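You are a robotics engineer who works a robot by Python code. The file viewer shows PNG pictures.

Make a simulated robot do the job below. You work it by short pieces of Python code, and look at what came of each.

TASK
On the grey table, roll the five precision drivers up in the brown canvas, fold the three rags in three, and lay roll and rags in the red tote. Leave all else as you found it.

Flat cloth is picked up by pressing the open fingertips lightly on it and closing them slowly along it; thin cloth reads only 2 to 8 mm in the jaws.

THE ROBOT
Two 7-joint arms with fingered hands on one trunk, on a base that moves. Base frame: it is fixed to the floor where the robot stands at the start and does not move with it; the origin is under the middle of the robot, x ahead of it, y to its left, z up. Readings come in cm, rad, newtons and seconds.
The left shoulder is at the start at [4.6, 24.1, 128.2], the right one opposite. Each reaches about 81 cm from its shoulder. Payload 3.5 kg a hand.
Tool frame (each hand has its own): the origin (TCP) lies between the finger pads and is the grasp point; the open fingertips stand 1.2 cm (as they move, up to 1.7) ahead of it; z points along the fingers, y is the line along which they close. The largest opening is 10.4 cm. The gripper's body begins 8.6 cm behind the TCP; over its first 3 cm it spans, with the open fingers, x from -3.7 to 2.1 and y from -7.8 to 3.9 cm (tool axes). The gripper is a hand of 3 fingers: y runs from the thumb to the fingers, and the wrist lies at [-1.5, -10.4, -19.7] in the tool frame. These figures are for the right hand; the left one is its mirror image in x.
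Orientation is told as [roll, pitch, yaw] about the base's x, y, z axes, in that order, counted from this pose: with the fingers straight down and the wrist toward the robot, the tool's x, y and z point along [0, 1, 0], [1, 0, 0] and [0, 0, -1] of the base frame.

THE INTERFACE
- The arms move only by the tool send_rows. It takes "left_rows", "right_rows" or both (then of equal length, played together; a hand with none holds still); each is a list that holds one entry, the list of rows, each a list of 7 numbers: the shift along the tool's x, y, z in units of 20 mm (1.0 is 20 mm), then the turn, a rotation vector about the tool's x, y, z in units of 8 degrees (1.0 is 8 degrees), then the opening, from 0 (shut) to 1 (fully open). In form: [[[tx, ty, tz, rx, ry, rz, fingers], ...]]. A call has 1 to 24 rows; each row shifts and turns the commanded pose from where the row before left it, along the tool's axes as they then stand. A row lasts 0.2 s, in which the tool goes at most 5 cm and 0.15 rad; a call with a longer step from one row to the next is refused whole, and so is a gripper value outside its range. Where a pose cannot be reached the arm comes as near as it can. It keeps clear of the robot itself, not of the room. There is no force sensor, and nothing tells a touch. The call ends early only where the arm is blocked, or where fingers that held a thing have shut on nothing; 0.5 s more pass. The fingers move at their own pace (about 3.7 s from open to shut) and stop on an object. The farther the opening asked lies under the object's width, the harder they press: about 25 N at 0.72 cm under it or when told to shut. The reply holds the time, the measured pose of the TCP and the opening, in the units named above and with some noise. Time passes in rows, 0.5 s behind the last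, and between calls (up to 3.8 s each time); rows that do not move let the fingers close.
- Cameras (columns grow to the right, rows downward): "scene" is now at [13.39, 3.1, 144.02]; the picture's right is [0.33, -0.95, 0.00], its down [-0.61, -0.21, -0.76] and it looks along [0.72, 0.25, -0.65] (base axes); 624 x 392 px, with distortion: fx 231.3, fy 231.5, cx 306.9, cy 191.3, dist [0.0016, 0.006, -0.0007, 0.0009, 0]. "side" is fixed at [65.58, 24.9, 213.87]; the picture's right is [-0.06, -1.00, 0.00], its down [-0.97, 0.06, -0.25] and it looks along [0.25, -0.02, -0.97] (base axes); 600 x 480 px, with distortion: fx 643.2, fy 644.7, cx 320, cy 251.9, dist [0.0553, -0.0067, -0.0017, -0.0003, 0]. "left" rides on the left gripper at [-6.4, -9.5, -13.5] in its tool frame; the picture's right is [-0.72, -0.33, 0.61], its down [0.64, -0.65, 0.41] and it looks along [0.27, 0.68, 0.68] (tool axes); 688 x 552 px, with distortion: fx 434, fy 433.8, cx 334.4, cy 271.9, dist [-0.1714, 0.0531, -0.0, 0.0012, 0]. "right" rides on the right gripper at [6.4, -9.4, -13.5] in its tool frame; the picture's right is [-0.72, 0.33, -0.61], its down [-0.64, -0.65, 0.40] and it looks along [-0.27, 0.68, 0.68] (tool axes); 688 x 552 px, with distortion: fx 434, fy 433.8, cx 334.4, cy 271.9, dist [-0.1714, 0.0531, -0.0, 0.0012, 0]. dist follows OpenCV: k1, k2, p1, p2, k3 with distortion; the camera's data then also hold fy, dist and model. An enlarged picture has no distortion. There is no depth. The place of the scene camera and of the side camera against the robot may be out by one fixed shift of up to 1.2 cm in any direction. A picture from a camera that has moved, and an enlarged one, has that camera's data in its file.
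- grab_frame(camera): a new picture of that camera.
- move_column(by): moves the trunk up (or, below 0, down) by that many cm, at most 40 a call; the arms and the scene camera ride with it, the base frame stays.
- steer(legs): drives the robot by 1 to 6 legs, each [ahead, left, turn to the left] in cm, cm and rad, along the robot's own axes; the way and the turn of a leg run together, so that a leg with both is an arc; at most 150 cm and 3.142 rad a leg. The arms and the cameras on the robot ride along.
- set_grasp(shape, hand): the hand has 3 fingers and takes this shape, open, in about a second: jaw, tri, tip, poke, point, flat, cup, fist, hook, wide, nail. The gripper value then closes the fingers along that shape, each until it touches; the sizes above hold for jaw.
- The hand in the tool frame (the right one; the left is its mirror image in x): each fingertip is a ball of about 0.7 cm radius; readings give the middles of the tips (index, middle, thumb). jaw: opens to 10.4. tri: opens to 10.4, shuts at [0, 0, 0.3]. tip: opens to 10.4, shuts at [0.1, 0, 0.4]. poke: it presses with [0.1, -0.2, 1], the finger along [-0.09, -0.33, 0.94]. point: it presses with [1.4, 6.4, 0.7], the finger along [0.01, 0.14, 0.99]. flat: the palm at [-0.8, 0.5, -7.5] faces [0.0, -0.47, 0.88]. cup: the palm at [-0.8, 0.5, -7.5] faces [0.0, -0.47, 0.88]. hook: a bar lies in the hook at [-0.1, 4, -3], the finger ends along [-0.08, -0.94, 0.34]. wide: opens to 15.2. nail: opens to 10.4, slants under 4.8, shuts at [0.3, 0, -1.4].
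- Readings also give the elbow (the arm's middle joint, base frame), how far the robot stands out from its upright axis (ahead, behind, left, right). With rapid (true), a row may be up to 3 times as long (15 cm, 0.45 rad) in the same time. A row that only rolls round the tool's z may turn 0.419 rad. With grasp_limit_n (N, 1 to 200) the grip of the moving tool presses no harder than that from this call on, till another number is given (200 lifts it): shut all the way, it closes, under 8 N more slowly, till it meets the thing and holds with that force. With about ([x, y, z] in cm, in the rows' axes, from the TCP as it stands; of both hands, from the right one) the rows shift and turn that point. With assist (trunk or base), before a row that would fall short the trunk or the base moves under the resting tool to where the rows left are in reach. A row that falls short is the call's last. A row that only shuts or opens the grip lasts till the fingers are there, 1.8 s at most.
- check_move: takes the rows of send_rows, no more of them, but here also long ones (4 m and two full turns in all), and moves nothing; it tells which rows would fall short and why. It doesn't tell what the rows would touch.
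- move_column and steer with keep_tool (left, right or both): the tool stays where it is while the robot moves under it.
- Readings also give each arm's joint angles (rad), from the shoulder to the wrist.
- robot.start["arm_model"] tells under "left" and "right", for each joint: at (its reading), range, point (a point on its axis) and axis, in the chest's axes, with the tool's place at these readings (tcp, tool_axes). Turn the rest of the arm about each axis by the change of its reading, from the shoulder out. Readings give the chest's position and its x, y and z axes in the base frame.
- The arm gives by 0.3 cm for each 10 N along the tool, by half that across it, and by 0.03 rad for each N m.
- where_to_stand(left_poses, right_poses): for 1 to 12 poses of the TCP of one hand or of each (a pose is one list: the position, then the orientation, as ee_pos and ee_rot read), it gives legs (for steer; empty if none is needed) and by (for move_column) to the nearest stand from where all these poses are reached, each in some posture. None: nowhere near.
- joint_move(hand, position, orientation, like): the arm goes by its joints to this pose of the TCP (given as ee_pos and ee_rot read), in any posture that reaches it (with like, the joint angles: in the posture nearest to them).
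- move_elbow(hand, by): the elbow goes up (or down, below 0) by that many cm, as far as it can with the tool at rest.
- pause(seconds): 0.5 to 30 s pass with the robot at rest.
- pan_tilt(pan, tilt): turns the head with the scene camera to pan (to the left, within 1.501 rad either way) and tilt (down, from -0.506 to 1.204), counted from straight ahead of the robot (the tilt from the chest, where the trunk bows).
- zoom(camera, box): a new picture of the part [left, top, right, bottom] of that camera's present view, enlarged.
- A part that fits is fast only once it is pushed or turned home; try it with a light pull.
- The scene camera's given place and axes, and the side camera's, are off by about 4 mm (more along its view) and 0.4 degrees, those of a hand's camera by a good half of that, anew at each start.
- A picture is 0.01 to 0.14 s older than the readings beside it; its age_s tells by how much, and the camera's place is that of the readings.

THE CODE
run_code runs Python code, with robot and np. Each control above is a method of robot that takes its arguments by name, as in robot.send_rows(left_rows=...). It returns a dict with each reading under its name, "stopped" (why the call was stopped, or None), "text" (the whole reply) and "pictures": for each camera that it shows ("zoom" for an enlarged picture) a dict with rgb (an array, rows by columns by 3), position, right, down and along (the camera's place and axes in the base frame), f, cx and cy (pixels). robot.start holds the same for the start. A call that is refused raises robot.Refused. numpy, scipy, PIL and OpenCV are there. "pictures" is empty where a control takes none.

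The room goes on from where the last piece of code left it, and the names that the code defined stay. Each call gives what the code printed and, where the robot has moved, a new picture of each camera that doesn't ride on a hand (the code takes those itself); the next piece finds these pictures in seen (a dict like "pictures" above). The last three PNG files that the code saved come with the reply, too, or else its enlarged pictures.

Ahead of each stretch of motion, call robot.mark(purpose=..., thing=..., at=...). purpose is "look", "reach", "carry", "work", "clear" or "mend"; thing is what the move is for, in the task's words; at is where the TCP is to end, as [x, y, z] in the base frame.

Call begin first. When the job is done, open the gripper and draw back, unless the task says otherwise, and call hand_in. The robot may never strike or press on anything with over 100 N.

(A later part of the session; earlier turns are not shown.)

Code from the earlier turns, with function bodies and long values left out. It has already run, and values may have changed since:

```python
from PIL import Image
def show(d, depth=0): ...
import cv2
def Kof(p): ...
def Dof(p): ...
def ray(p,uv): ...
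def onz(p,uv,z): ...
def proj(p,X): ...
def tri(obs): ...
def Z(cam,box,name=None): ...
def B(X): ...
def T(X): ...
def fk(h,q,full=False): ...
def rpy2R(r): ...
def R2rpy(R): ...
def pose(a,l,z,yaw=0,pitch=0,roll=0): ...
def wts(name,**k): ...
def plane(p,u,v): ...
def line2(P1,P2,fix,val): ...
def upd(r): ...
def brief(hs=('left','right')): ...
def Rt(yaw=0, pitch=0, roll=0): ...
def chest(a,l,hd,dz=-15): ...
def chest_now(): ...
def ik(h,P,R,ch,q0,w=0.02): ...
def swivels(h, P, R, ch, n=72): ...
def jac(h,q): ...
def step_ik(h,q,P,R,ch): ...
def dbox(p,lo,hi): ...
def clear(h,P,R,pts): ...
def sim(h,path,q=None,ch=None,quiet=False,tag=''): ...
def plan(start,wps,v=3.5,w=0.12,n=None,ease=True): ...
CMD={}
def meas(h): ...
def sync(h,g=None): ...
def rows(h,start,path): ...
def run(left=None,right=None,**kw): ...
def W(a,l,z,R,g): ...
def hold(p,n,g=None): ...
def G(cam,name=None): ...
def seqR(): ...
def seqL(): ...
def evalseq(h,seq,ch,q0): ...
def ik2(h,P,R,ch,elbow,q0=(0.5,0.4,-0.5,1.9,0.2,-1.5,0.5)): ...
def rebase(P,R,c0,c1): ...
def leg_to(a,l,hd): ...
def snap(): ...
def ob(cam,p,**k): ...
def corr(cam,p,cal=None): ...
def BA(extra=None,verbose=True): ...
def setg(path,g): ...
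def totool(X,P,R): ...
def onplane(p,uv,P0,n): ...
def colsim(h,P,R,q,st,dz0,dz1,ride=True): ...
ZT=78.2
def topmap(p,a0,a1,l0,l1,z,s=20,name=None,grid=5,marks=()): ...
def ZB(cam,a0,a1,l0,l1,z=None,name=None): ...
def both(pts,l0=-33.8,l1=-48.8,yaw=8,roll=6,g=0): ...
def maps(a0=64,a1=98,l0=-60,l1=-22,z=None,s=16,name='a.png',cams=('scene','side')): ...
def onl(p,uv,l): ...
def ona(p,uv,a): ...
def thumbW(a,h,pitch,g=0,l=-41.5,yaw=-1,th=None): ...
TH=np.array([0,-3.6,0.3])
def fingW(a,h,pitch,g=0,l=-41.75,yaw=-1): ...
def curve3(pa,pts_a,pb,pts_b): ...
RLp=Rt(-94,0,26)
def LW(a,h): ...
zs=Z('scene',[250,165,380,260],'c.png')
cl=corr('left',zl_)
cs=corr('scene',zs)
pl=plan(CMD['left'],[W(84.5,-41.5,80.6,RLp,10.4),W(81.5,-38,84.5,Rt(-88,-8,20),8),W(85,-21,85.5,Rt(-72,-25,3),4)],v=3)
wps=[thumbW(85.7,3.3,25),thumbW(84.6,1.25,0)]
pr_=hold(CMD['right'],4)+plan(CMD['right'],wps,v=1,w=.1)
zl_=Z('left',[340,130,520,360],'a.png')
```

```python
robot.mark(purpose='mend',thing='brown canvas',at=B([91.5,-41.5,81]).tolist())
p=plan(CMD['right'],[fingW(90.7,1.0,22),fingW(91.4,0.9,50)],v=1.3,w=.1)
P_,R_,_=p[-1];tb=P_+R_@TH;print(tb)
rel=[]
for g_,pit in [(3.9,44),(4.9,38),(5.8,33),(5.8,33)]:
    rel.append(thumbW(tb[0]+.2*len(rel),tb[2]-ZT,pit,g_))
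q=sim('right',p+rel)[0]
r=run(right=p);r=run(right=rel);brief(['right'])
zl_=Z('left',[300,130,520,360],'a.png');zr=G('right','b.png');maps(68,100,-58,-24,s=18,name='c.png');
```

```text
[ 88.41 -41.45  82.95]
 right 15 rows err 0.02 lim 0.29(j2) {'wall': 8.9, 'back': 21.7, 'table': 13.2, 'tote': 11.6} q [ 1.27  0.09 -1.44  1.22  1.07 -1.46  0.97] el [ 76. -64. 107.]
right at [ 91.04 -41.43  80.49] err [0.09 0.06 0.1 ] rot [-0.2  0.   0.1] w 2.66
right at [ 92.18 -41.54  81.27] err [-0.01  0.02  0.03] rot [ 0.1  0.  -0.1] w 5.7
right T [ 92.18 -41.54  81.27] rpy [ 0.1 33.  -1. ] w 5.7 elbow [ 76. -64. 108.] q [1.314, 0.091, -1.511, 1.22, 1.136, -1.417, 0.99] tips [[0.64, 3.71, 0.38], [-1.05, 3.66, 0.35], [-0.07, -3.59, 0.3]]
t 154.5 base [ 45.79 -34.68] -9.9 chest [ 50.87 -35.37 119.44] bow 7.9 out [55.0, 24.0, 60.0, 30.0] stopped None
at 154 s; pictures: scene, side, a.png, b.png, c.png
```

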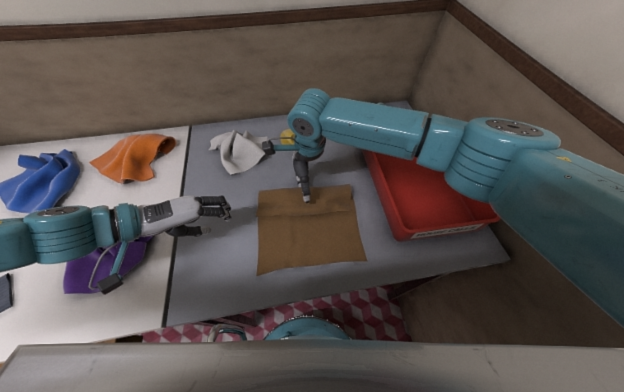

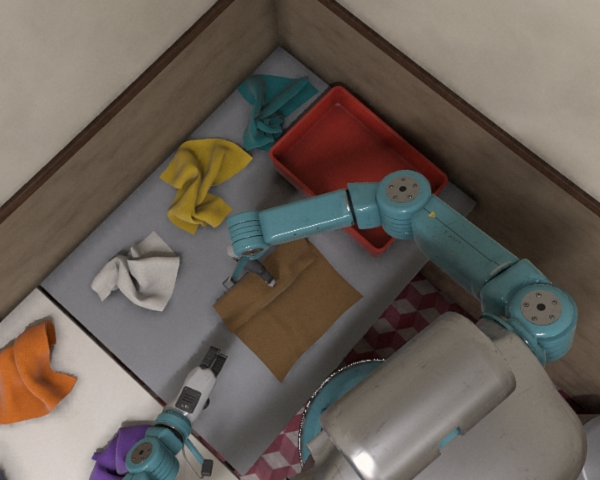

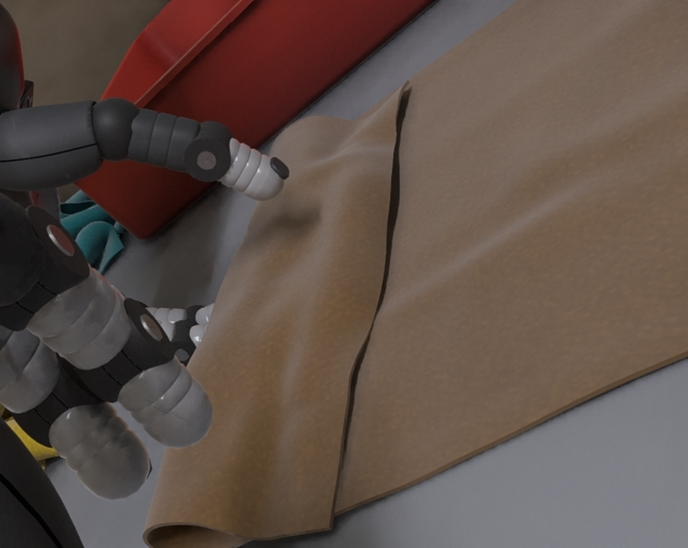

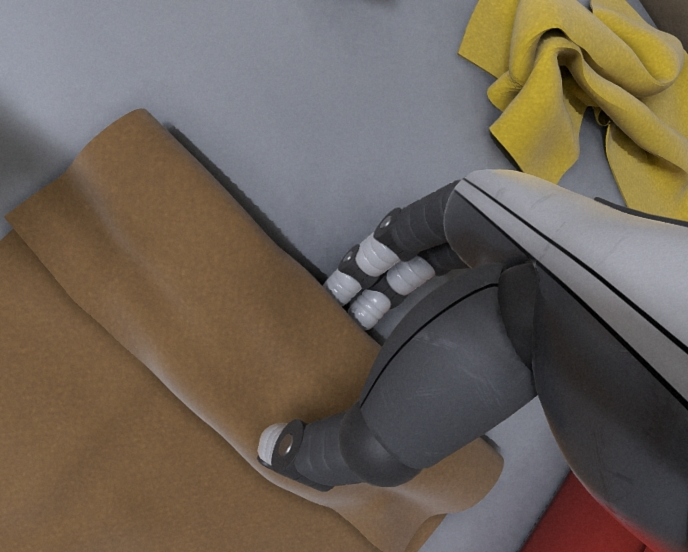

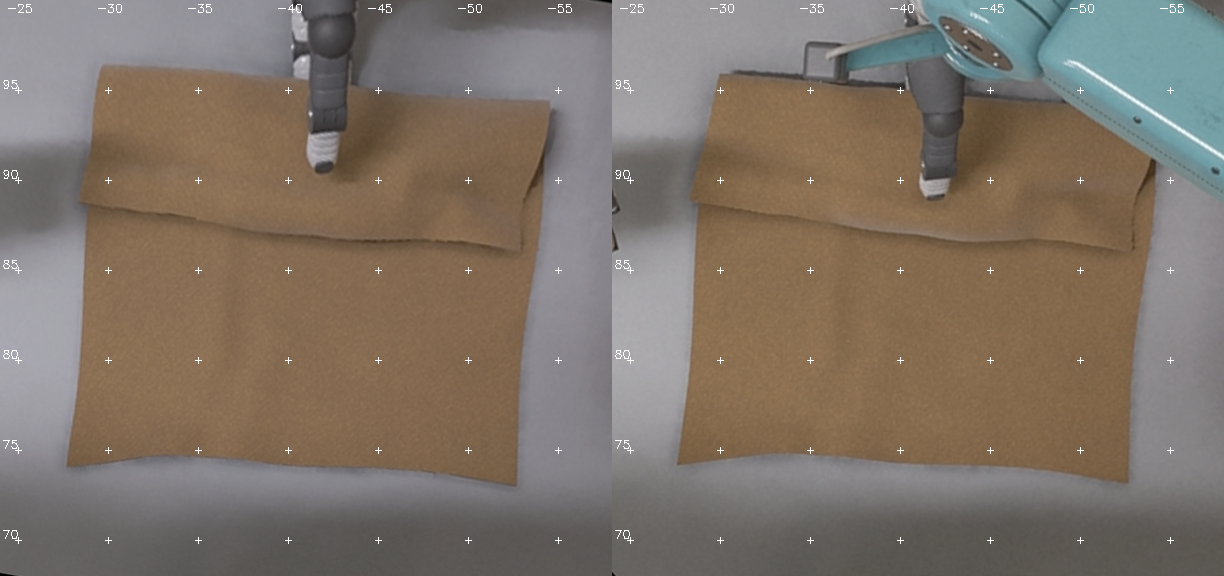

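```python
from scipy.ndimage import gaussian_filter,uniform_filter,median_filter
def warp(p,A,L,z,gray):
    aa,ll=np.meshgrid(A,L,indexing='ij');X=B(np.stack([aa,ll,np.full_like(aa,z)],-1).reshape(-1,3))-np.array(p['position'])
    x=X@np.array(p['right']);y=X@np.array(p['down']);w=X@np.array(p['along'])
    u=(p['f']*x/w+p['cx']).reshape(aa.shape).astype(np.float32);v=(p.get('fy',p['f'])*y/w+p['cy']).reshape(aa.shape).astype(np.float32)
    return cv2.remap(gray,u,v,cv2.INTER_LINEAR)
def stereo(ps,a0,a1,l0,l1,z0=77.8,z1=84,dz=.1,s=12,win=7,shift=(0,0)):
    A=np.arange(a1,a0,-1/s);L=np.arange(l1,l0,-1/s);zs=np.arange(z0,z1,dz);sc=[]
    gs=[np.log(p['rgb'].astype(np.float32).mean(2)+5) for p in ps]
    for z in zs:
        ims=[]
        for k,(p,g) in enumerate(zip(ps,gs)):
            im=warp(p,A+shift[0]*(k>0),L+shift[1]*(k>0),z,g);im=gaussian_filter(im,.8)-gaussian_filter(im,3.0);ims.append(im/np.sqrt(gaussian_filter(im*im,4)+1e-6))
        sc.append(sum(gaussian_filter(ims[i]*ims[j],win) for i in range(len(ps)) for j in range(i))/(len(ps)*(len(ps)-1)/2))
    sc=np.array(sc);return A,L,zs[sc.argmax(0)],sc.max(0)
def hshow(A,L,H,Q,name,hmax=5,s=2,th=.12):
    im=cv2.applyColorMap(np.clip((H-ZT)/hmax*255,0,255).astype(np.uint8),cv2.COLORMAP_TURBO)[...,::-1].copy();im[Q<th]//=4
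    im=cv2.resize(im,None,fx=s,fy=s,interpolation=cv2.INTER_NEAREST);k=s/(A[0]-A[1])
    for a in np.arange(np.ceil(A[-1]/5)*5,A[0],5):
        cv2.putText(im,'%d'%a,(2,int((A[0]-a)*k)),0,.4,(255,255,255),1)
        for l in np.arange(np.ceil(L[-1]/5)*5,L[0],5): cv2.drawMarker(im,(int((L[0]-l)*k),int((A[0]-a)*k)),(255,255,255),0,7,1)
    for l in np.arange(np.ceil(L[-1]/5)*5,L[0],5): cv2.putText(im,'%d'%l,(int((L[0]-l)*k)-12,12),0,.4,(255,255,255),1)
    if name: Image.fromarray(im).save(name)
    return im
ps=[ZB(c,82,98,-55,-28) for c in ('scene','side')]+[corr('right',Z('right',[0,90,520,552]))]
for pair,nm in [((0,1),'a.png'),((1,2),'b.png')]:
    A,L,H,Q=stereo([ps[i] for i in pair],82,98,-55,-28,z1=83);hshow(A,L,H,Q,nm);print(np.median(Q))
    for l in (-38.5,-45): j=np.argmin(abs(L-l));print(l,[(round(a,1),round(h-ZT,1)) for a,h,q in zip(A[::6],H[::6,j],Q[::6,j]) if q>.15])
```

```text
0.5039863
-38.5 [(np.float64(98.0), np.float64(-0.0)), (np.float64(97.5), np.float64(-0.0)), (np.float64(97.0), np.float64(0.1)), (np.float64(96.5), np.float64(0.3)), (np.float64(96.0), np.float64(0.4)), (np.float64(95.5), np.float64(0.5)), (np.float64(95.0), np.float64(0.5)), (np.float64(94.5), np.float64(2.6)), (np.float64(94.0), np.float64(2.5)), (np.float64(93.5), np.float64(2.4)), (np.float64(93.0), np.float64(2.4)), (np.float64(92.5), np.float64(2.4)), (np.float64(92.0), np.float64(2.3)), (np.float64(91.5), np.float64(2.0)), (np.float64(91.0), np.float64(1.8)), (np.float64(90.5), np.float64(1.7)), (np.float64(90.0), np.float64(1.7)), (np.float64(89.5), np.float64(1.6)), (np.float64(89.0), np.float64(1.5)), (np.float64(88.5), np.float64(1.5)), (np.float64(88.0), np.float64(1.5)), (np.float64(87.5), np.float64(0.1)), (np.float64(87.0), np.float64(0.2)), (np.float64(86.5), np.float64(-0.0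)), (np.float64(86.0), np.float64(-0.3)), (np.float64(85.5), np.float64(-0.3)), (np.float64(85.0), np.float64(-0.3)), (np.float64(84.5), np.float64(-0.3)), (np.float64(84.0), np.float64(-0.3)), (np.float64(83.5), np.float64(-0.3)), (np.float64(83.0), np.float64(-0.3)), (np.float64(82.5), np.float64(-0.3))]
-45 [(np.float64(97.0), np.float64(3.9)), (np.float64(96.0), np.float64(0.1)), (np.float64(95.5), np.float64(0.2)), (np.float64(95.0), np.float64(0.2)), (np.float64(94.5), np.float64(0.2)), (np.float64(94.0), np.float64(0.2)), (np.float64(93.5), np.float64(0.1)), (np.float64(93.0), np.float64(2.1)), (np.float64(92.5), np.float64(2.1)), (np.float64(92.0), np.float64(2.1)), (np.float64(91.5), np.float64(2.1)), (np.float64(91.0), np.float64(2.1)), (np.float64(90.5), np.float64(2.1)), (np.float64(90.0), np.float64(2.0)), (np.float64(89.5), np.float64(1.9)), (np.float64(89.0), np.float64(1.8)), (np.float64(88.5), np.float64(1.8)), (np.float64(88.0), np.float64(1.7)), (np.float64(87.5), np.float64(1.7)), (np.float64(87.0), np.float64(0.6)), (np.float64(86.5), np.float64(0.7)), (np.float64(86.0), np.float64(0.8)), (np.float64(85.5), np.float64(-0.2)), (np.float64(85.0), np.float64(-0.2)), (np.float64(84.5), np.float64(-0.2)), (np.float64(84.0), np.float64(-0.2)), (np.float64(83.5), np.float64(-0.2)), (np.float64(83.0), np.float64(-0.2)), (np.float64(82.5), np.float64(-0.1))]
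0.2530592
-38.5 [(np.float64(98.0), np.float64(0.8)), (np.float64(97.5), np.float64(0.8)), (np.float64(96.5), np.float64(-0.4)), (np.float64(96.0), np.float64(-0.4)), (np.float64(95.5), np.float64(-0.3)), (np.float64(95.0), np.float64(0.9)), (np.float64(94.5), np.float64(1.8)), (np.float64(94.0), np.float64(2.6)), (np.float64(93.5), np.float64(2.6)), (np.float64(93.0), np.float64(2.6)), (np.float64(92.5), np.float64(2.6)), (np.float64(92.0), np.float64(2.6)), (np.float64(91.5), np.float64(2.3)), (np.float64(91.0), np.float64(2.1)), (np.float64(90.5), np.float64(2.0)), (np.float64(90.0), np.float64(2.0)), (np.float64(89.5), np.float64(1.8)), (np.float64(89.0), np.float64(1.8)), (np.float64(88.5), np.float64(1.8)), (np.float64(88.0), np.float64(0.4)), (np.float64(87.5), np.float64(0.4)), (np.float64(87.0), np.float64(0.3)), (np.float64(86.5), np.float64(0.2)), (np.float64(86.0), np.float64(0.1)), (np.float64(85.5), np.float64(0.1)), (np.float64(85.0), np.float64(0.1)), (np.float64(84.5), np.float64(0.1)), (np.float64(84.0), np.float64(0.1)), (np.float64(83.5), np.float64(0.1)), (np.float64(83.0), np.float64(0.1)), (np.float64(82.5), np.float64(0.2))]
-45 [(np.float64(95.5), np.float64(-0.4)), (np.float64(95.0), np.float64(-0.4)), (np.float64(94.5), np.float64(-0.4)), (np.float64(91.5), np.float64(2.0)), (np.float64(91.0), np.float64(1.7)), (np.float64(90.5), np.float64(1.4)), (np.float64(90.0), np.float64(1.3)), (np.float64(89.5), np.float64(1.3)), (np.float64(88.5), np.float64(3.6)), (np.float64(88.0), np.float64(3.7)), (np.float64(87.5), np.float64(0.9)), (np.float64(87.0), np.float64(0.8)), (np.float64(86.5), np.float64(0.8)), (np.float64(86.0), np.float64(0.8)), (np.float64(85.5), np.float64(0.8)), (np.float64(85.0), np.float64(0.2)), (np.float64(84.5), np.float64(0.2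)), (np.float64(84.0), np.float64(0.2)), (np.float64(83.5), np.float64(0.2)), (np.float64(83.0), np.float64(0.2))]
at 154 s; pictures: a.png, b.png
```

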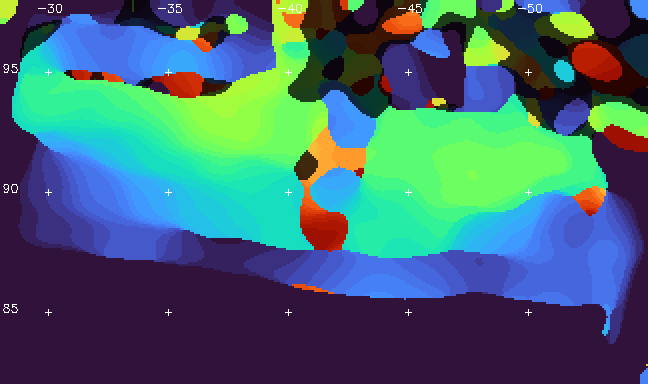

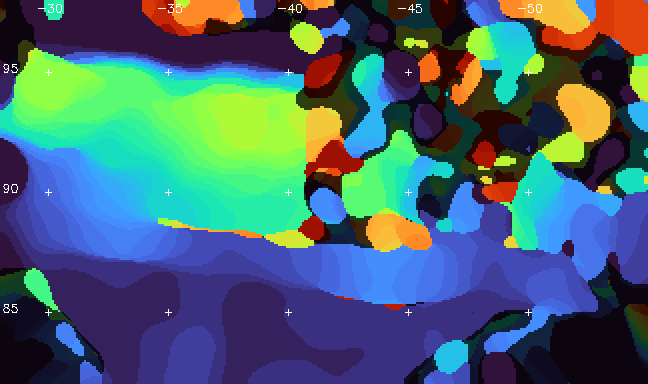

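```python
wps=[W(91.6,-41.5,81.2,Rt(-3,22),7.6),W(91.0,-41.5,80.5,Rt(-4,9),8.2),W(90.9,-41.5,79.52,Rt(-4,0),8.2)]
p=plan(CMD['right'],wps,v=1,w=.09);sim('right',p)
robot.mark(purpose='reach',thing='brown canvas',at=B(wps[-1][0]).tolist())
r=run(right=p);brief(['right'])
zl_=Z('left',[300,130,520,360],'a.png')
robot.mark(purpose='work',thing='brown canvas',at=B(wps[-1][0]).tolist())
r=run(right=hold(CMD['right'],10,0),grasp_limit_n=7.5);brief(['right'])
zl_=Z('left',[300,130,520,360],'b.png');zr=G('right','c.png')
```

```text
right 8 rows err 0.02 lim 0.51(j2) {'wall': 10.0, 'back': 27.9, 'table': 12.6, 'tote': 12.6} q [ 1.23  0.25 -1.73  1.77  0.4  -1.39  1.6 ] el [ 74. -69. 105.]
right at [ 90.88 -41.44  79.57] err [-0.02  0.06  0.05] rot [0. 0. 0.] w 8.18
right T [ 90.88 -41.44  79.57] rpy [ 0.  0. -4.] w 8.18 elbow [ 74. -69. 105.] q [1.229, 0.255, -1.723, 1.77, 0.403, -1.395, 1.597] tips [[0.74, 4.79, 0.45], [-1.14, 4.78, 0.37], [0.05, -4.95, 0.27]]
t 156.5 base [ 45.79 -34.68] -9.9 chest [ 50.87 -35.36 119.45] bow 7.9 out [53.0, 24.0, 60.0, 34.0] stopped None
right at [ 90.93 -41.4   79.93] err [0.03 0.1  0.41] rot [0.1 0.2 0. ] w 3.11
right T [ 90.93 -41.4   79.93] rpy [ 0.1  0.2 -4. ] w 3.11 elbow [ 74. -69. 105.] q [1.236, 0.255, -1.716, 1.773, 0.414, -1.398, 1.592] tips [[0.66, 1.84, 0.34], [-1.07, 1.7, 0.39], [-0.04, -3.2, 0.3]]
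t 161.0 base [ 45.79 -34.68] -9.9 chest [ 50.83 -35.36 119.46] bow 7.8 out [51.0, 24.0, 60.0, 34.0] stopped None
at 161 s; pictures: scene, side, a.png, b.png, c.png
```

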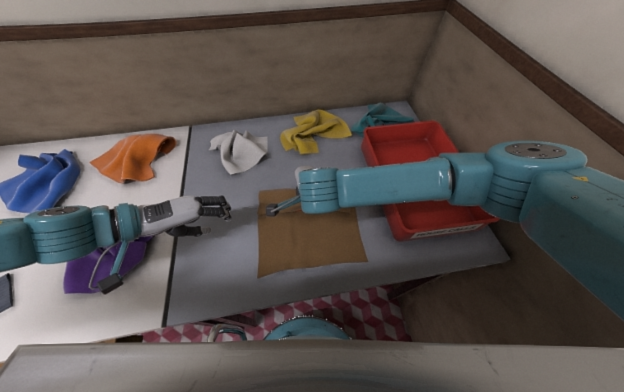

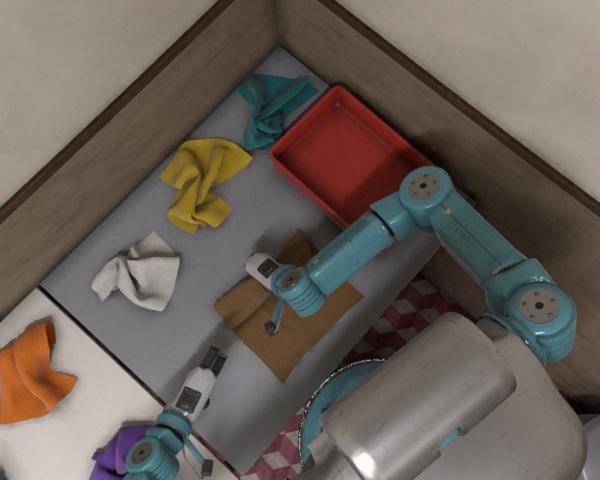

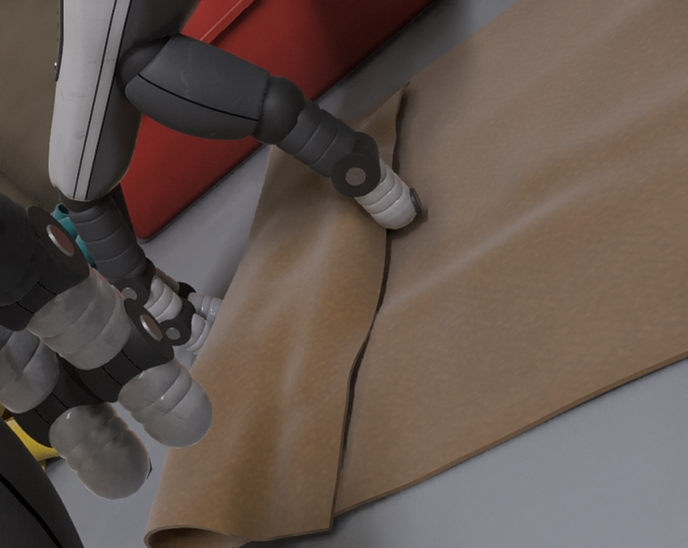

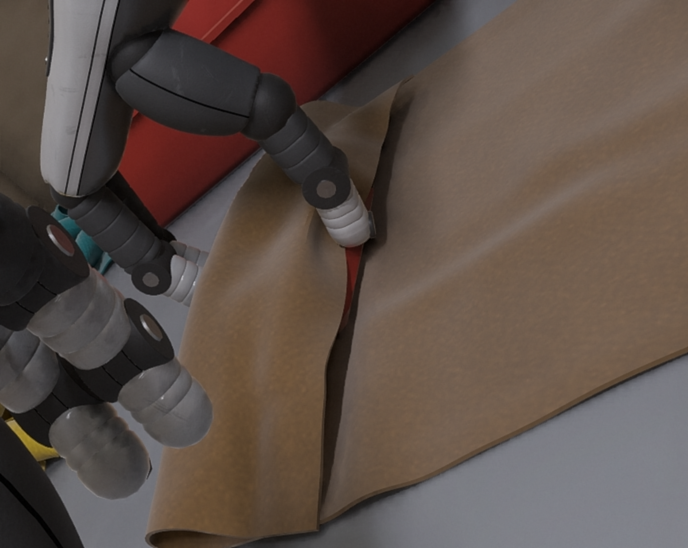

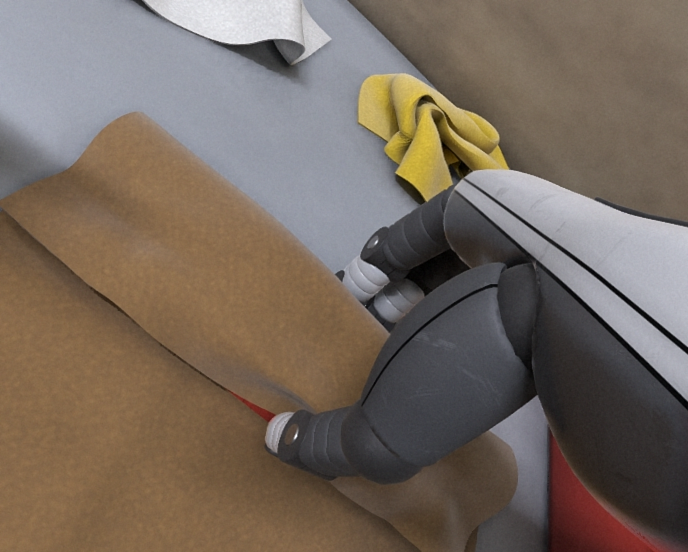

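```python
def two(th,fg,l=-41.4,yaw=-4):
    """world (a,h) of thumb ball and finger balls -> pose with that opening"""
    th=np.array(th,float);fg=np.array(fg,float);d=fg-th;D=np.linalg.norm(d)
    pit=np.degrees(np.arctan2(-d[1],d[0]))-np.degrees(np.arctan2(.08,D));R=Rt(yaw,pit,0);m=(th+fg)/2
    return (np.array([m[0],l,ZT+m[1]])-R@np.array([0,0,.35]),R,D-1.45)
FGW=(92.8,1.2)
p=[two((87.3,1.7),FGW),two((87.0,2.3),FGW),two((87.0,3.0),FGW),two((87.2,3.7),FGW),two((87.6,4.3),FGW),two((88.0,4.7),FGW)]
for x in p: print(x[0],np.degrees(R2rpy(x[1])).round(0),round(x[2],2))
p=plan((CMD['right'][0],CMD['right'][1],p[0][2]),p,v=.8,w=.11,ease=False);sim('right',p)
robot.mark(purpose='mend',thing='brown canvas',at=B(p[-1][0]).tolist())
r=run(right=p);brief(['right'])
zl_=Z('left',[300,130,520,360],'a.png')
def relief(a0=82,a1=98,l0=-55,l1=-28,cams=('side','right'),z1=84,ls=(-38.5,),name='b.png',box=None):
    ps=[ZB(c,a0,a1,l0,l1,z=ZT+1.5) if c in('scene','side') else corr(c,Z(c,box or [0,90,520,552])) for c in cams]
    A,L,H,Q=stereo(ps,a0,a1,l0,l1,z1=z1,win=5);hshow(A,L,H,Q,name)
    for l in ls: j=np.argmin(abs(L-l));print(l,' '.join('%.1f:%.1f'%(a,h-ZT) for a,h,q in zip(A[::6],H[::6,j],Q[::6,j]) if q>.15))
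    return ps
ps=relief(cams=('scene','side'),ls=(-38.5,-45));Image.fromarray(ps[0]['rgb']).save('c.png')
```

```text
[ 90.08 -41.4   80.  ] [ 0.  4. -4.] 4.07
[ 89.96 -41.4   80.29] [ 0. 10. -4.] 4.45
[ 90.   -41.41  80.64] [ 0. 16. -4.] 4.62
[ 90.14 -41.41  80.97] [-0. 23. -4.] 4.68
[ 90.37 -41.41  81.25] [ 0. 30. -4.] 4.6
[ 90.6  -41.41  81.44] [ 0. 35. -4.] 4.49
 right 7 rows err 0.02 lim 0.51(j2) {'wall': 9.9, 'back': 27.6, 'table': 13.3, 'tote': 13.1} q [ 1.31  0.11 -1.51  1.27  1.16 -1.45  1.06] el [ 76. -65. 108.]
right at [ 90.62 -41.39  81.5 ] err [0.01 0.03 0.06] rot [-0.1  0.2  0.1] w 4.51
right T [ 90.62 -41.39  81.5 ] rpy [-0.1 35.5 -4. ] w 4.51 elbow [ 76. -65. 108.] q [1.304, 0.106, -1.506, 1.264, 1.159, -1.457, 1.058] tips [[0.6, 2.98, 0.37], [-1.15, 3.07, 0.47], [0.06, -3.01, 0.3]]
t 163.2 base [ 45.79 -34.68] -9.9 chest [ 50.87 -35.34 119.49] bow 7.8 out [54.0, 24.0, 60.0, 31.0] stopped None
-38.5 98.0:-0.3 96.5:3.2 96.0:1.3 95.5:1.3 95.0:1.2 94.5:0.9 94.0:1.0 93.5:0.8 93.0:3.7 92.5:3.8 92.0:3.7 91.5:3.5 91.0:3.5 90.5:3.4 90.0:3.0 89.5:2.8 89.0:2.6 88.5:2.4 88.0:2.4 87.5:-0.0 87.0:0.1 86.5:0.2 86.0:-0.3 85.5:-0.3 85.0:-0.3 84.5:-0.2 84.0:-0.3 83.5:-0.3 83.0:-0.3 82.5:-0.3
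-45 95.5:3.0 95.0:3.7 94.5:3.8 94.0:0.8 93.5:0.8 93.0:0.8 92.0:3.1 91.5:3.2 91.0:3.2 90.5:3.2 90.0:3.2 89.5:3.0 89.0:2.8 88.5:2.7 88.0:2.4 87.5:2.3 87.0:5.4 86.5:0.2 86.0:0.3 85.5:0.3 85.0:-0.2 84.5:-0.2 84.0:-0.2 83.5:-0.2 83.0:-0.2 82.5:-0.3
at 163 s; pictures: scene, side, a.png, b.png, c.png
```

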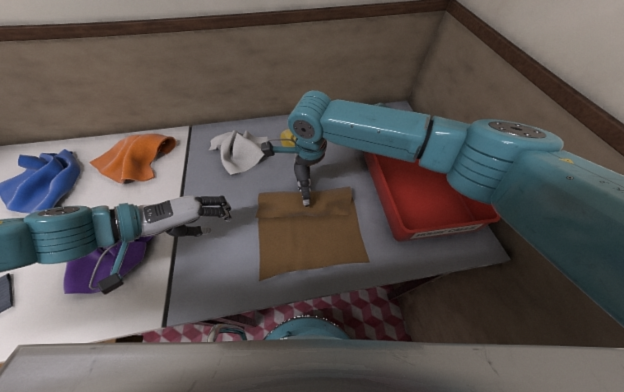

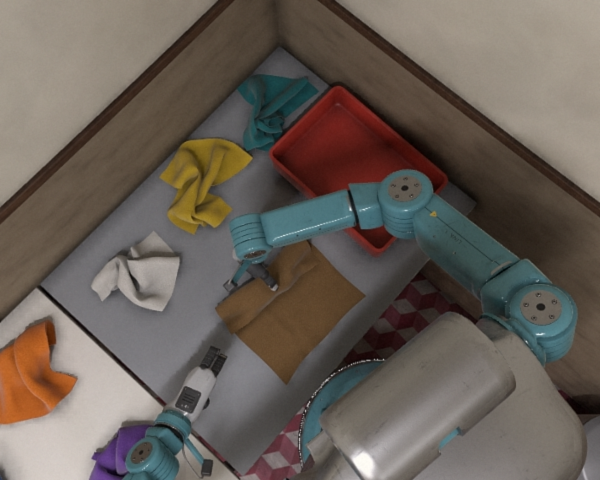

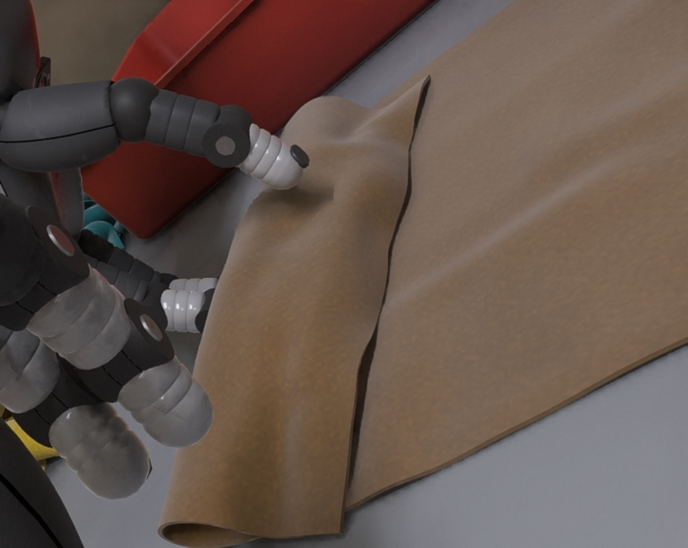

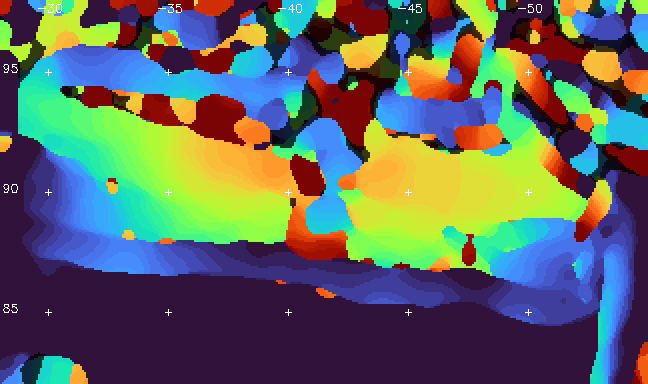

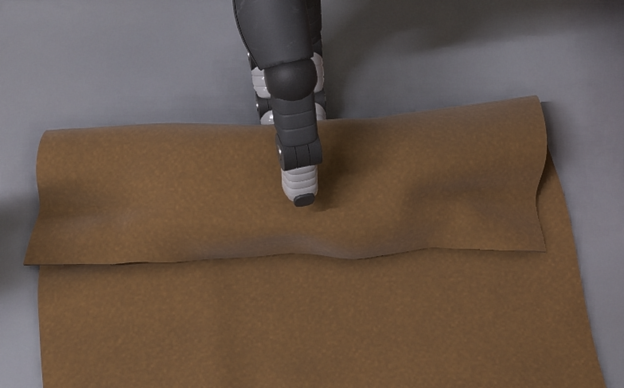

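```python
p=[two((87.0,4.4),FGW),two((86.2,3.6),FGW),two((85.9,2.7),FGW),two((85.9,2.05),FGW)]
p=plan(CMD['right'],p,v=.7,w=.1,ease=False)
p2=[two((a,2.0),FGW) for a in (86.3,86.7,87.1,87.5,87.9)]
robot.mark(purpose='work',thing='brown canvas',at=B(p2[-1][0]).tolist())
r=run(right=p+p2+hold(p2[-1],4,0),grasp_limit_n=10);brief(['right'])
zl_=Z('left',[300,130,520,360],'a.png');zr=G('right','b.png');maps(68,100,-58,-24,s=18,name='c.png');
```

```text
right at [ 90.42 -41.36  80.35] err [0.02 0.04 0.2 ] rot [0.1 0.1 0. ] w 2.0
right T [ 90.42 -41.36  80.35] rpy [ 0.1  8.4 -4. ] w 2.0 elbow [ 74. -69. 106.] q [1.272, 0.244, -1.669, 1.723, 0.616, -1.386, 1.501] tips [[0.55, 1.61, 0.34], [-1.13, 1.64, 0.3], [0.07, -1.32, 0.18]]
t 167.0 base [ 45.79 -34.68] -9.9 chest [ 50.88 -35.37 119.37] bow 7.9 out [51.0, 24.0, 60.0, 34.0] stopped None
at 168 s; pictures: scene, side, a.png, b.png, c.png
```

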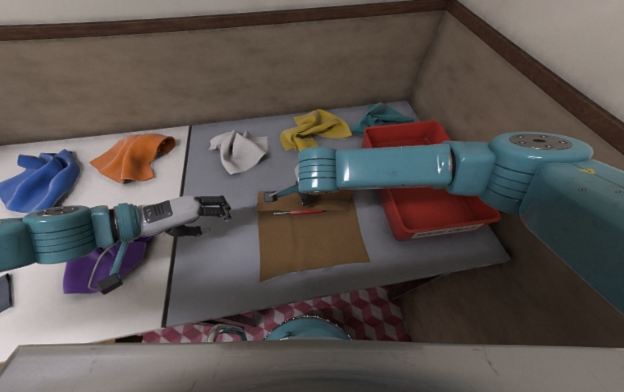

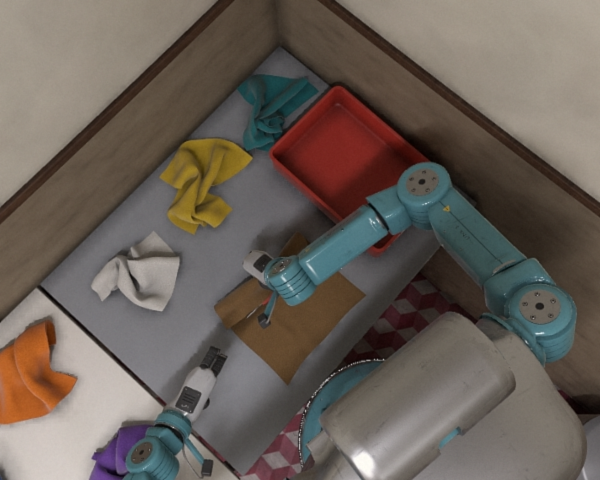

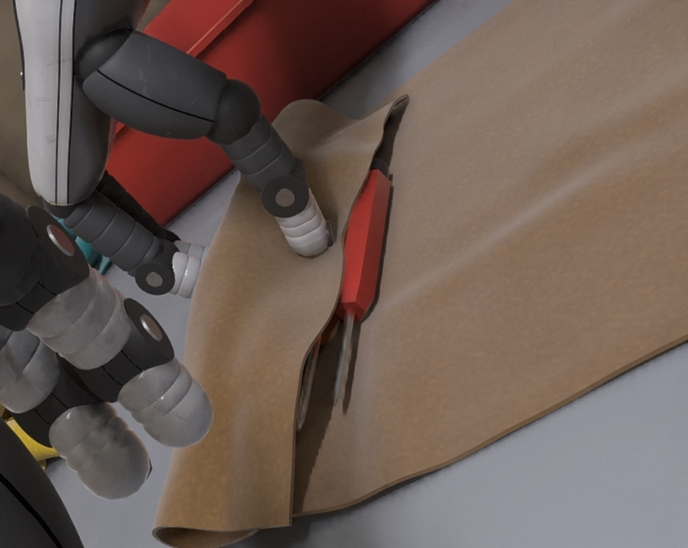

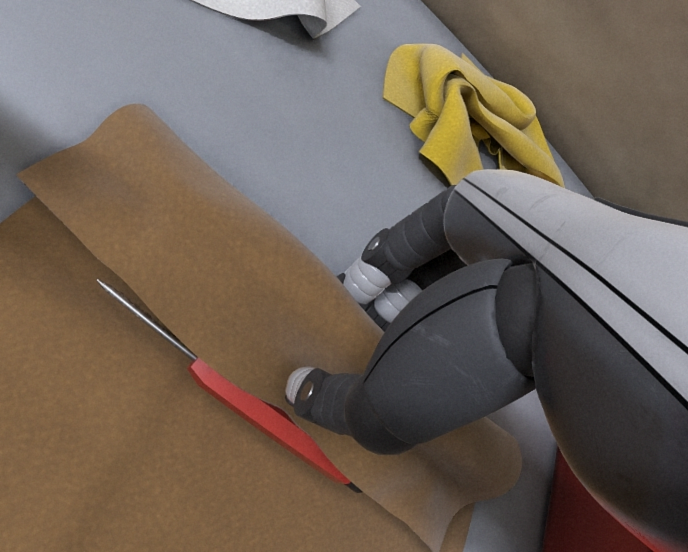

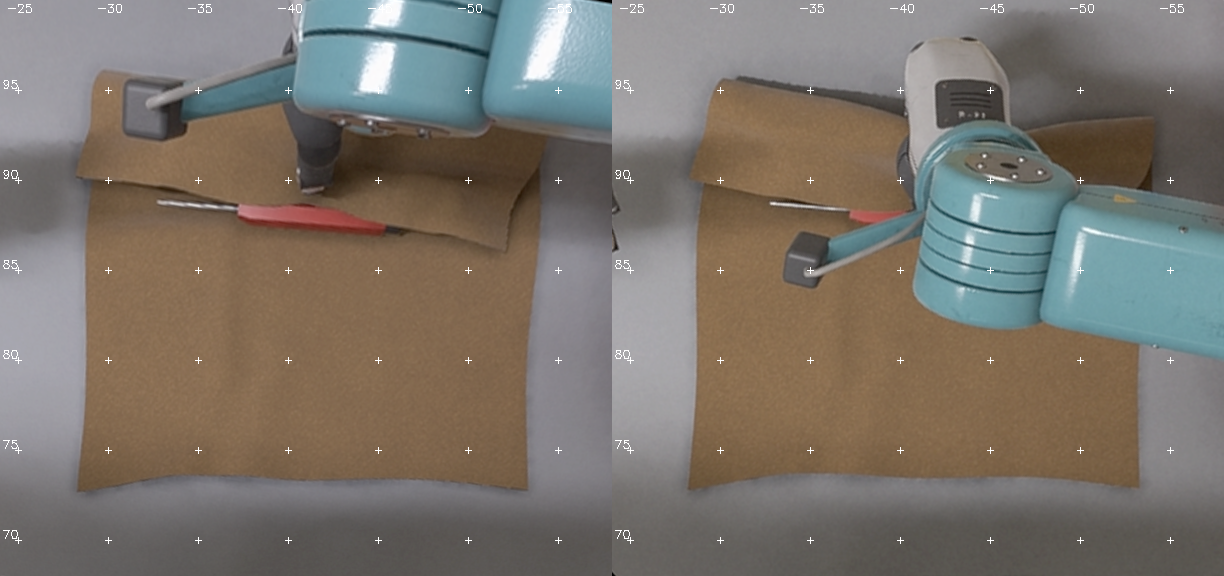

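```python
robot.mark(purpose='mend',thing='brown canvas',at=B([89,-41.4,79.6]).tolist())
p=[two((88.6,2.35),(92.3,1.5)),two((88.0,2.35),(92.4,1.35)),two((87.3,2.35),(92.4,1.25)),two((86.6,2.15),(92.4,1.15)),two((86.0,1.7),(92.4,1.05)),two((85.7,1.15),(92.3,1.0))]
r=run(right=p);brief(['right'])
zl_=Z('left',[300,130,520,360],'a.png');zr=G('right','b.png');maps(68,100,-58,-24,s=18,name='c.png');
```

```text
right at [ 88.99 -41.33  79.71] err [-0.01  0.07  0.09] rot [0.1 0.2 0.1] w 5.25
right T [ 88.99 -41.33  79.71] rpy [ 0.1  0.8 -3.9] w 5.25 elbow [ 74. -69. 105.] q [1.236, 0.267, -1.745, 1.836, 0.407, -1.431, 1.637] tips [[0.63, 3.37, 0.36], [-1.15, 3.3, 0.34], [-0.02, -3.58, 0.39]]
t 169.2 base [ 45.79 -34.68] -9.9 chest [ 50.88 -35.35 119.43] bow 7.9 out [50.0, 24.0, 60.0, 35.0] stopped None
at 170 s; pictures: scene, side, a.png, b.png, c.png
```

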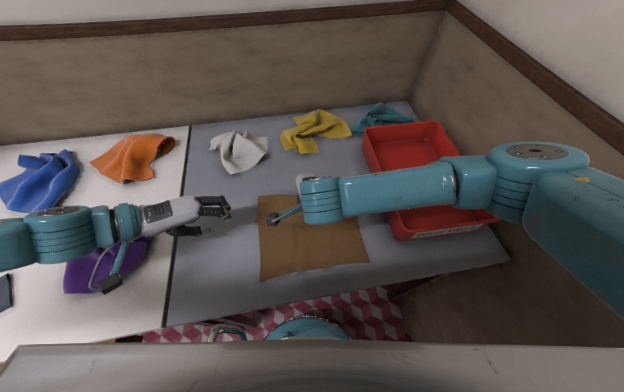

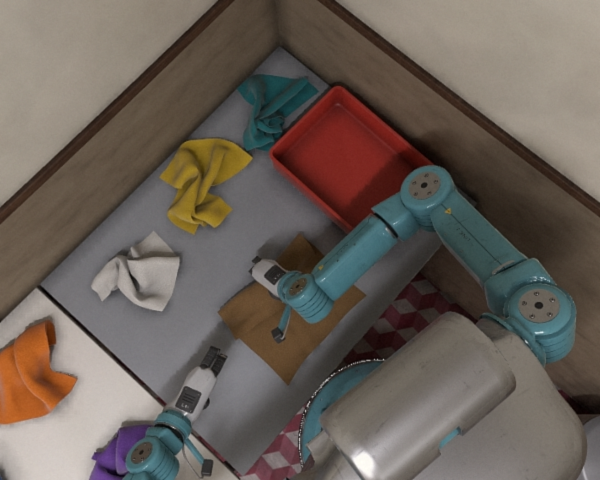

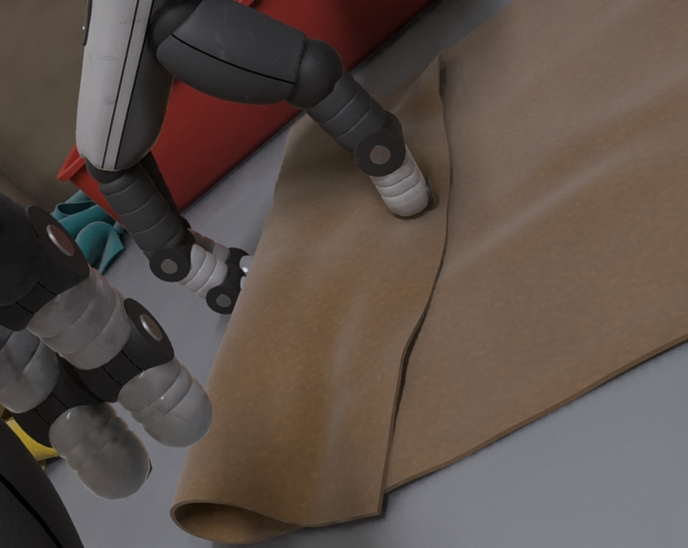

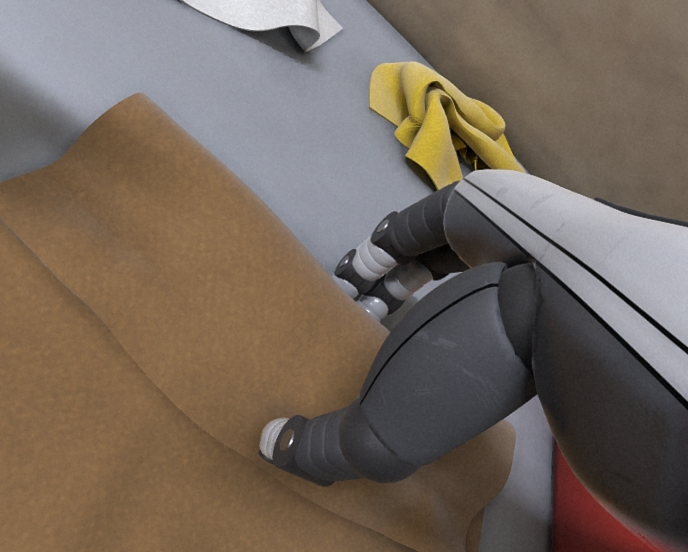

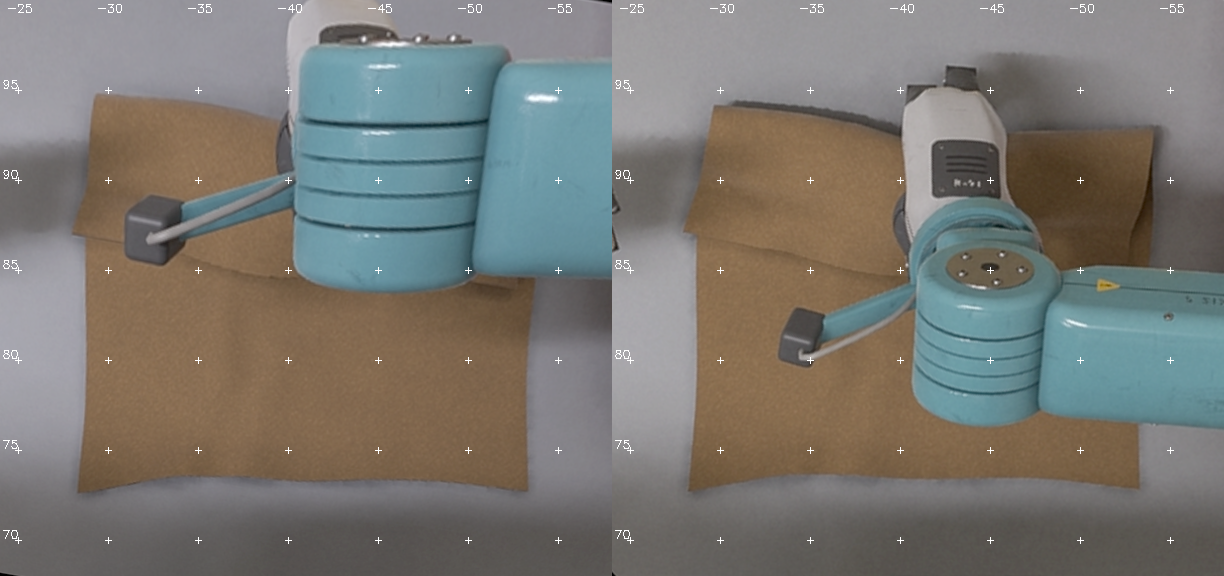

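```python
robot.mark(purpose='work',thing='brown canvas',at=B([89.6,-41.4,79.55]).tolist())
p=[two((a,0.98),(92.3,0.95)) for a in (85.8,86.1,86.4,86.7,87.0)]
r=run(right=p+hold(p[-1],4,0),grasp_limit_n=9);brief(['right'])
zl_=Z('left',[300,130,520,360],'a.png');zr=G('right','b.png');maps(68,100,-58,-24,s=18,name='c.png');
```

```text
right at [ 89.64 -41.36  79.65] err [-0.01  0.04  0.14] rot [-0.  -0.1  0.1] w 3.63
right T [ 89.64 -41.36  79.65] rpy [ 0.  -0.7 -3.9] w 3.63 elbow [ 74. -69. 105.] q [1.232, 0.262, -1.749, 1.82, 0.379, -1.426, 1.637] tips [[0.66, 2.47, 0.46], [-1.04, 2.53, 0.4], [-0.03, -2.55, 0.29]]
t 171.4 base [ 45.79 -34.68] -9.9 chest [ 50.86 -35.36 119.43] bow 7.9 out [50.0, 24.0, 60.0, 35.0] stopped None
at 173 s; pictures: scene, side, a.png, b.png, c.png
```

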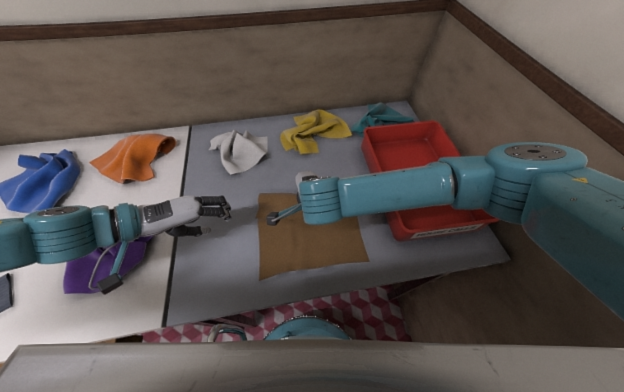

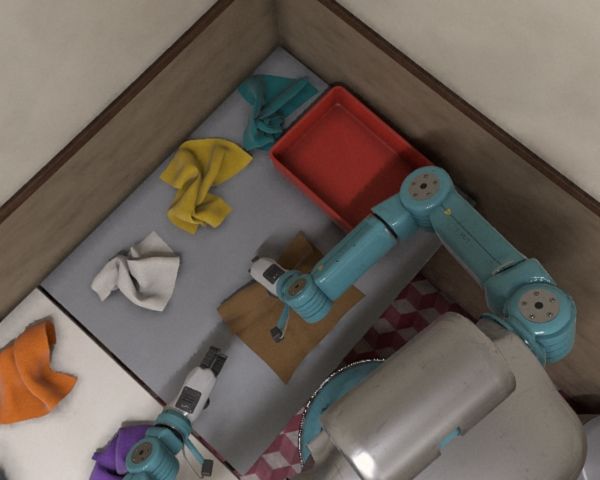

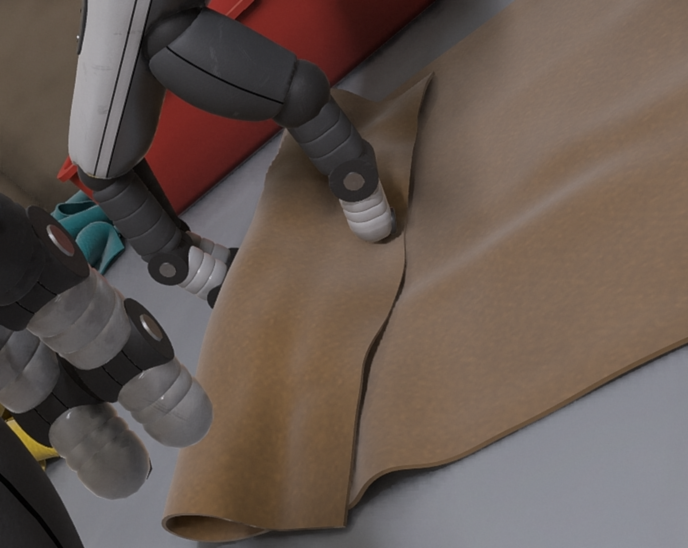

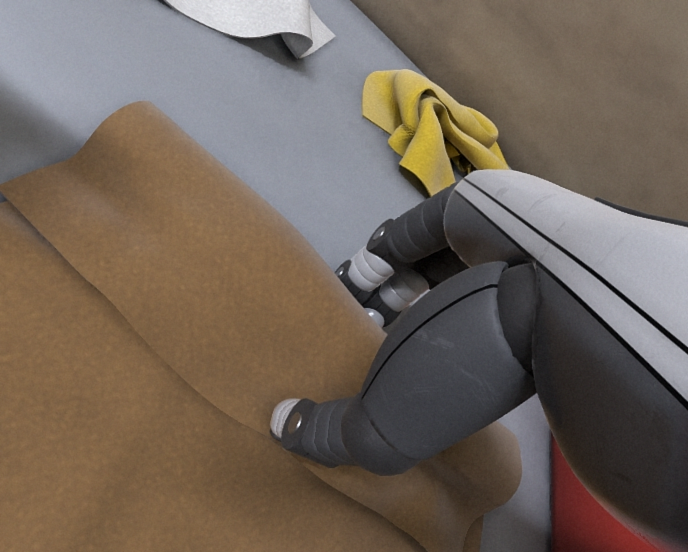

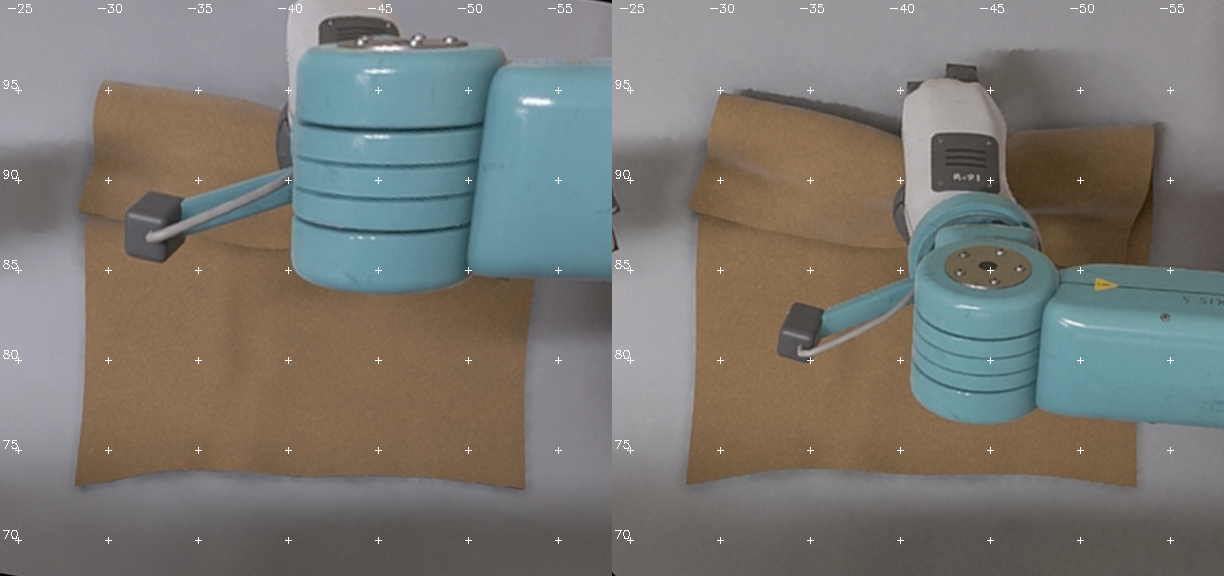

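```python
TH=np.array([0,-2.55,0.29])
def tW(a,h,p,g=0): return thumbW(a,h,p,g,l=-41.2,yaw=-4)
wps=[tW(87.05,2.0,-18),tW(86.8,2.8,-40),tW(86.2,2.9,-55),tW(85.5,1.5,-53)]
p=plan(CMD['right'],wps,v=.9,w=.1);q,e,o,_=sim('right',p)
c=robot.check_move(right_rows=[rows('right',CMD['right'],p)]);print(c['text'])
if 'every row is in reach' in c['text'] and o['table']>1:
    r=run(right=p);brief(['right'])
    zl_=Z('left',[320,130,540,380],'a.png');zr=G('right','b.png');maps(68,100,-58,-24,s=18,name='c.png');
```

```text
right 13 rows err 0.01 lim 0.07(j6) {'wall': 9.7, 'back': 40.4, 'table': 2.1, 'tote': 6.8} q [ 1.03  0.13 -2.21  1.75 -0.72 -1.92  2.03] el [ 70. -65.  99.]
every row is in reach
right fingertips at the last pose, as now bent (base frame): [[91.5, 33.8, 83.6], [92.6, 32.5, 83.6], [89.5, 31.3, 79.6]]
right at [ 86.81 -41.29  81.94] err [0.01 0.   0.03] rot [0. 0. 0.] w 2.77
right T [ 86.81 -41.29  81.94] rpy [  0. -53.  -4.] w 2.77 elbow [ 66. -67.  96.] q [0.831, 0.248, -1.965, 1.752, -0.953, -1.733, 1.855] tips [[0.62, 1.93, 0.32], [-1.1, 1.87, 0.29], [0.08, -2.0, 0.21]]
t 176.6 base [ 45.79 -34.68] -9.9 chest [ 50.86 -35.36 119.47] bow 7.8 out [44.0, 24.0, 60.0, 35.0] stopped None
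at 177 s; pictures: scene, side, a.png, b.png, c.png
```

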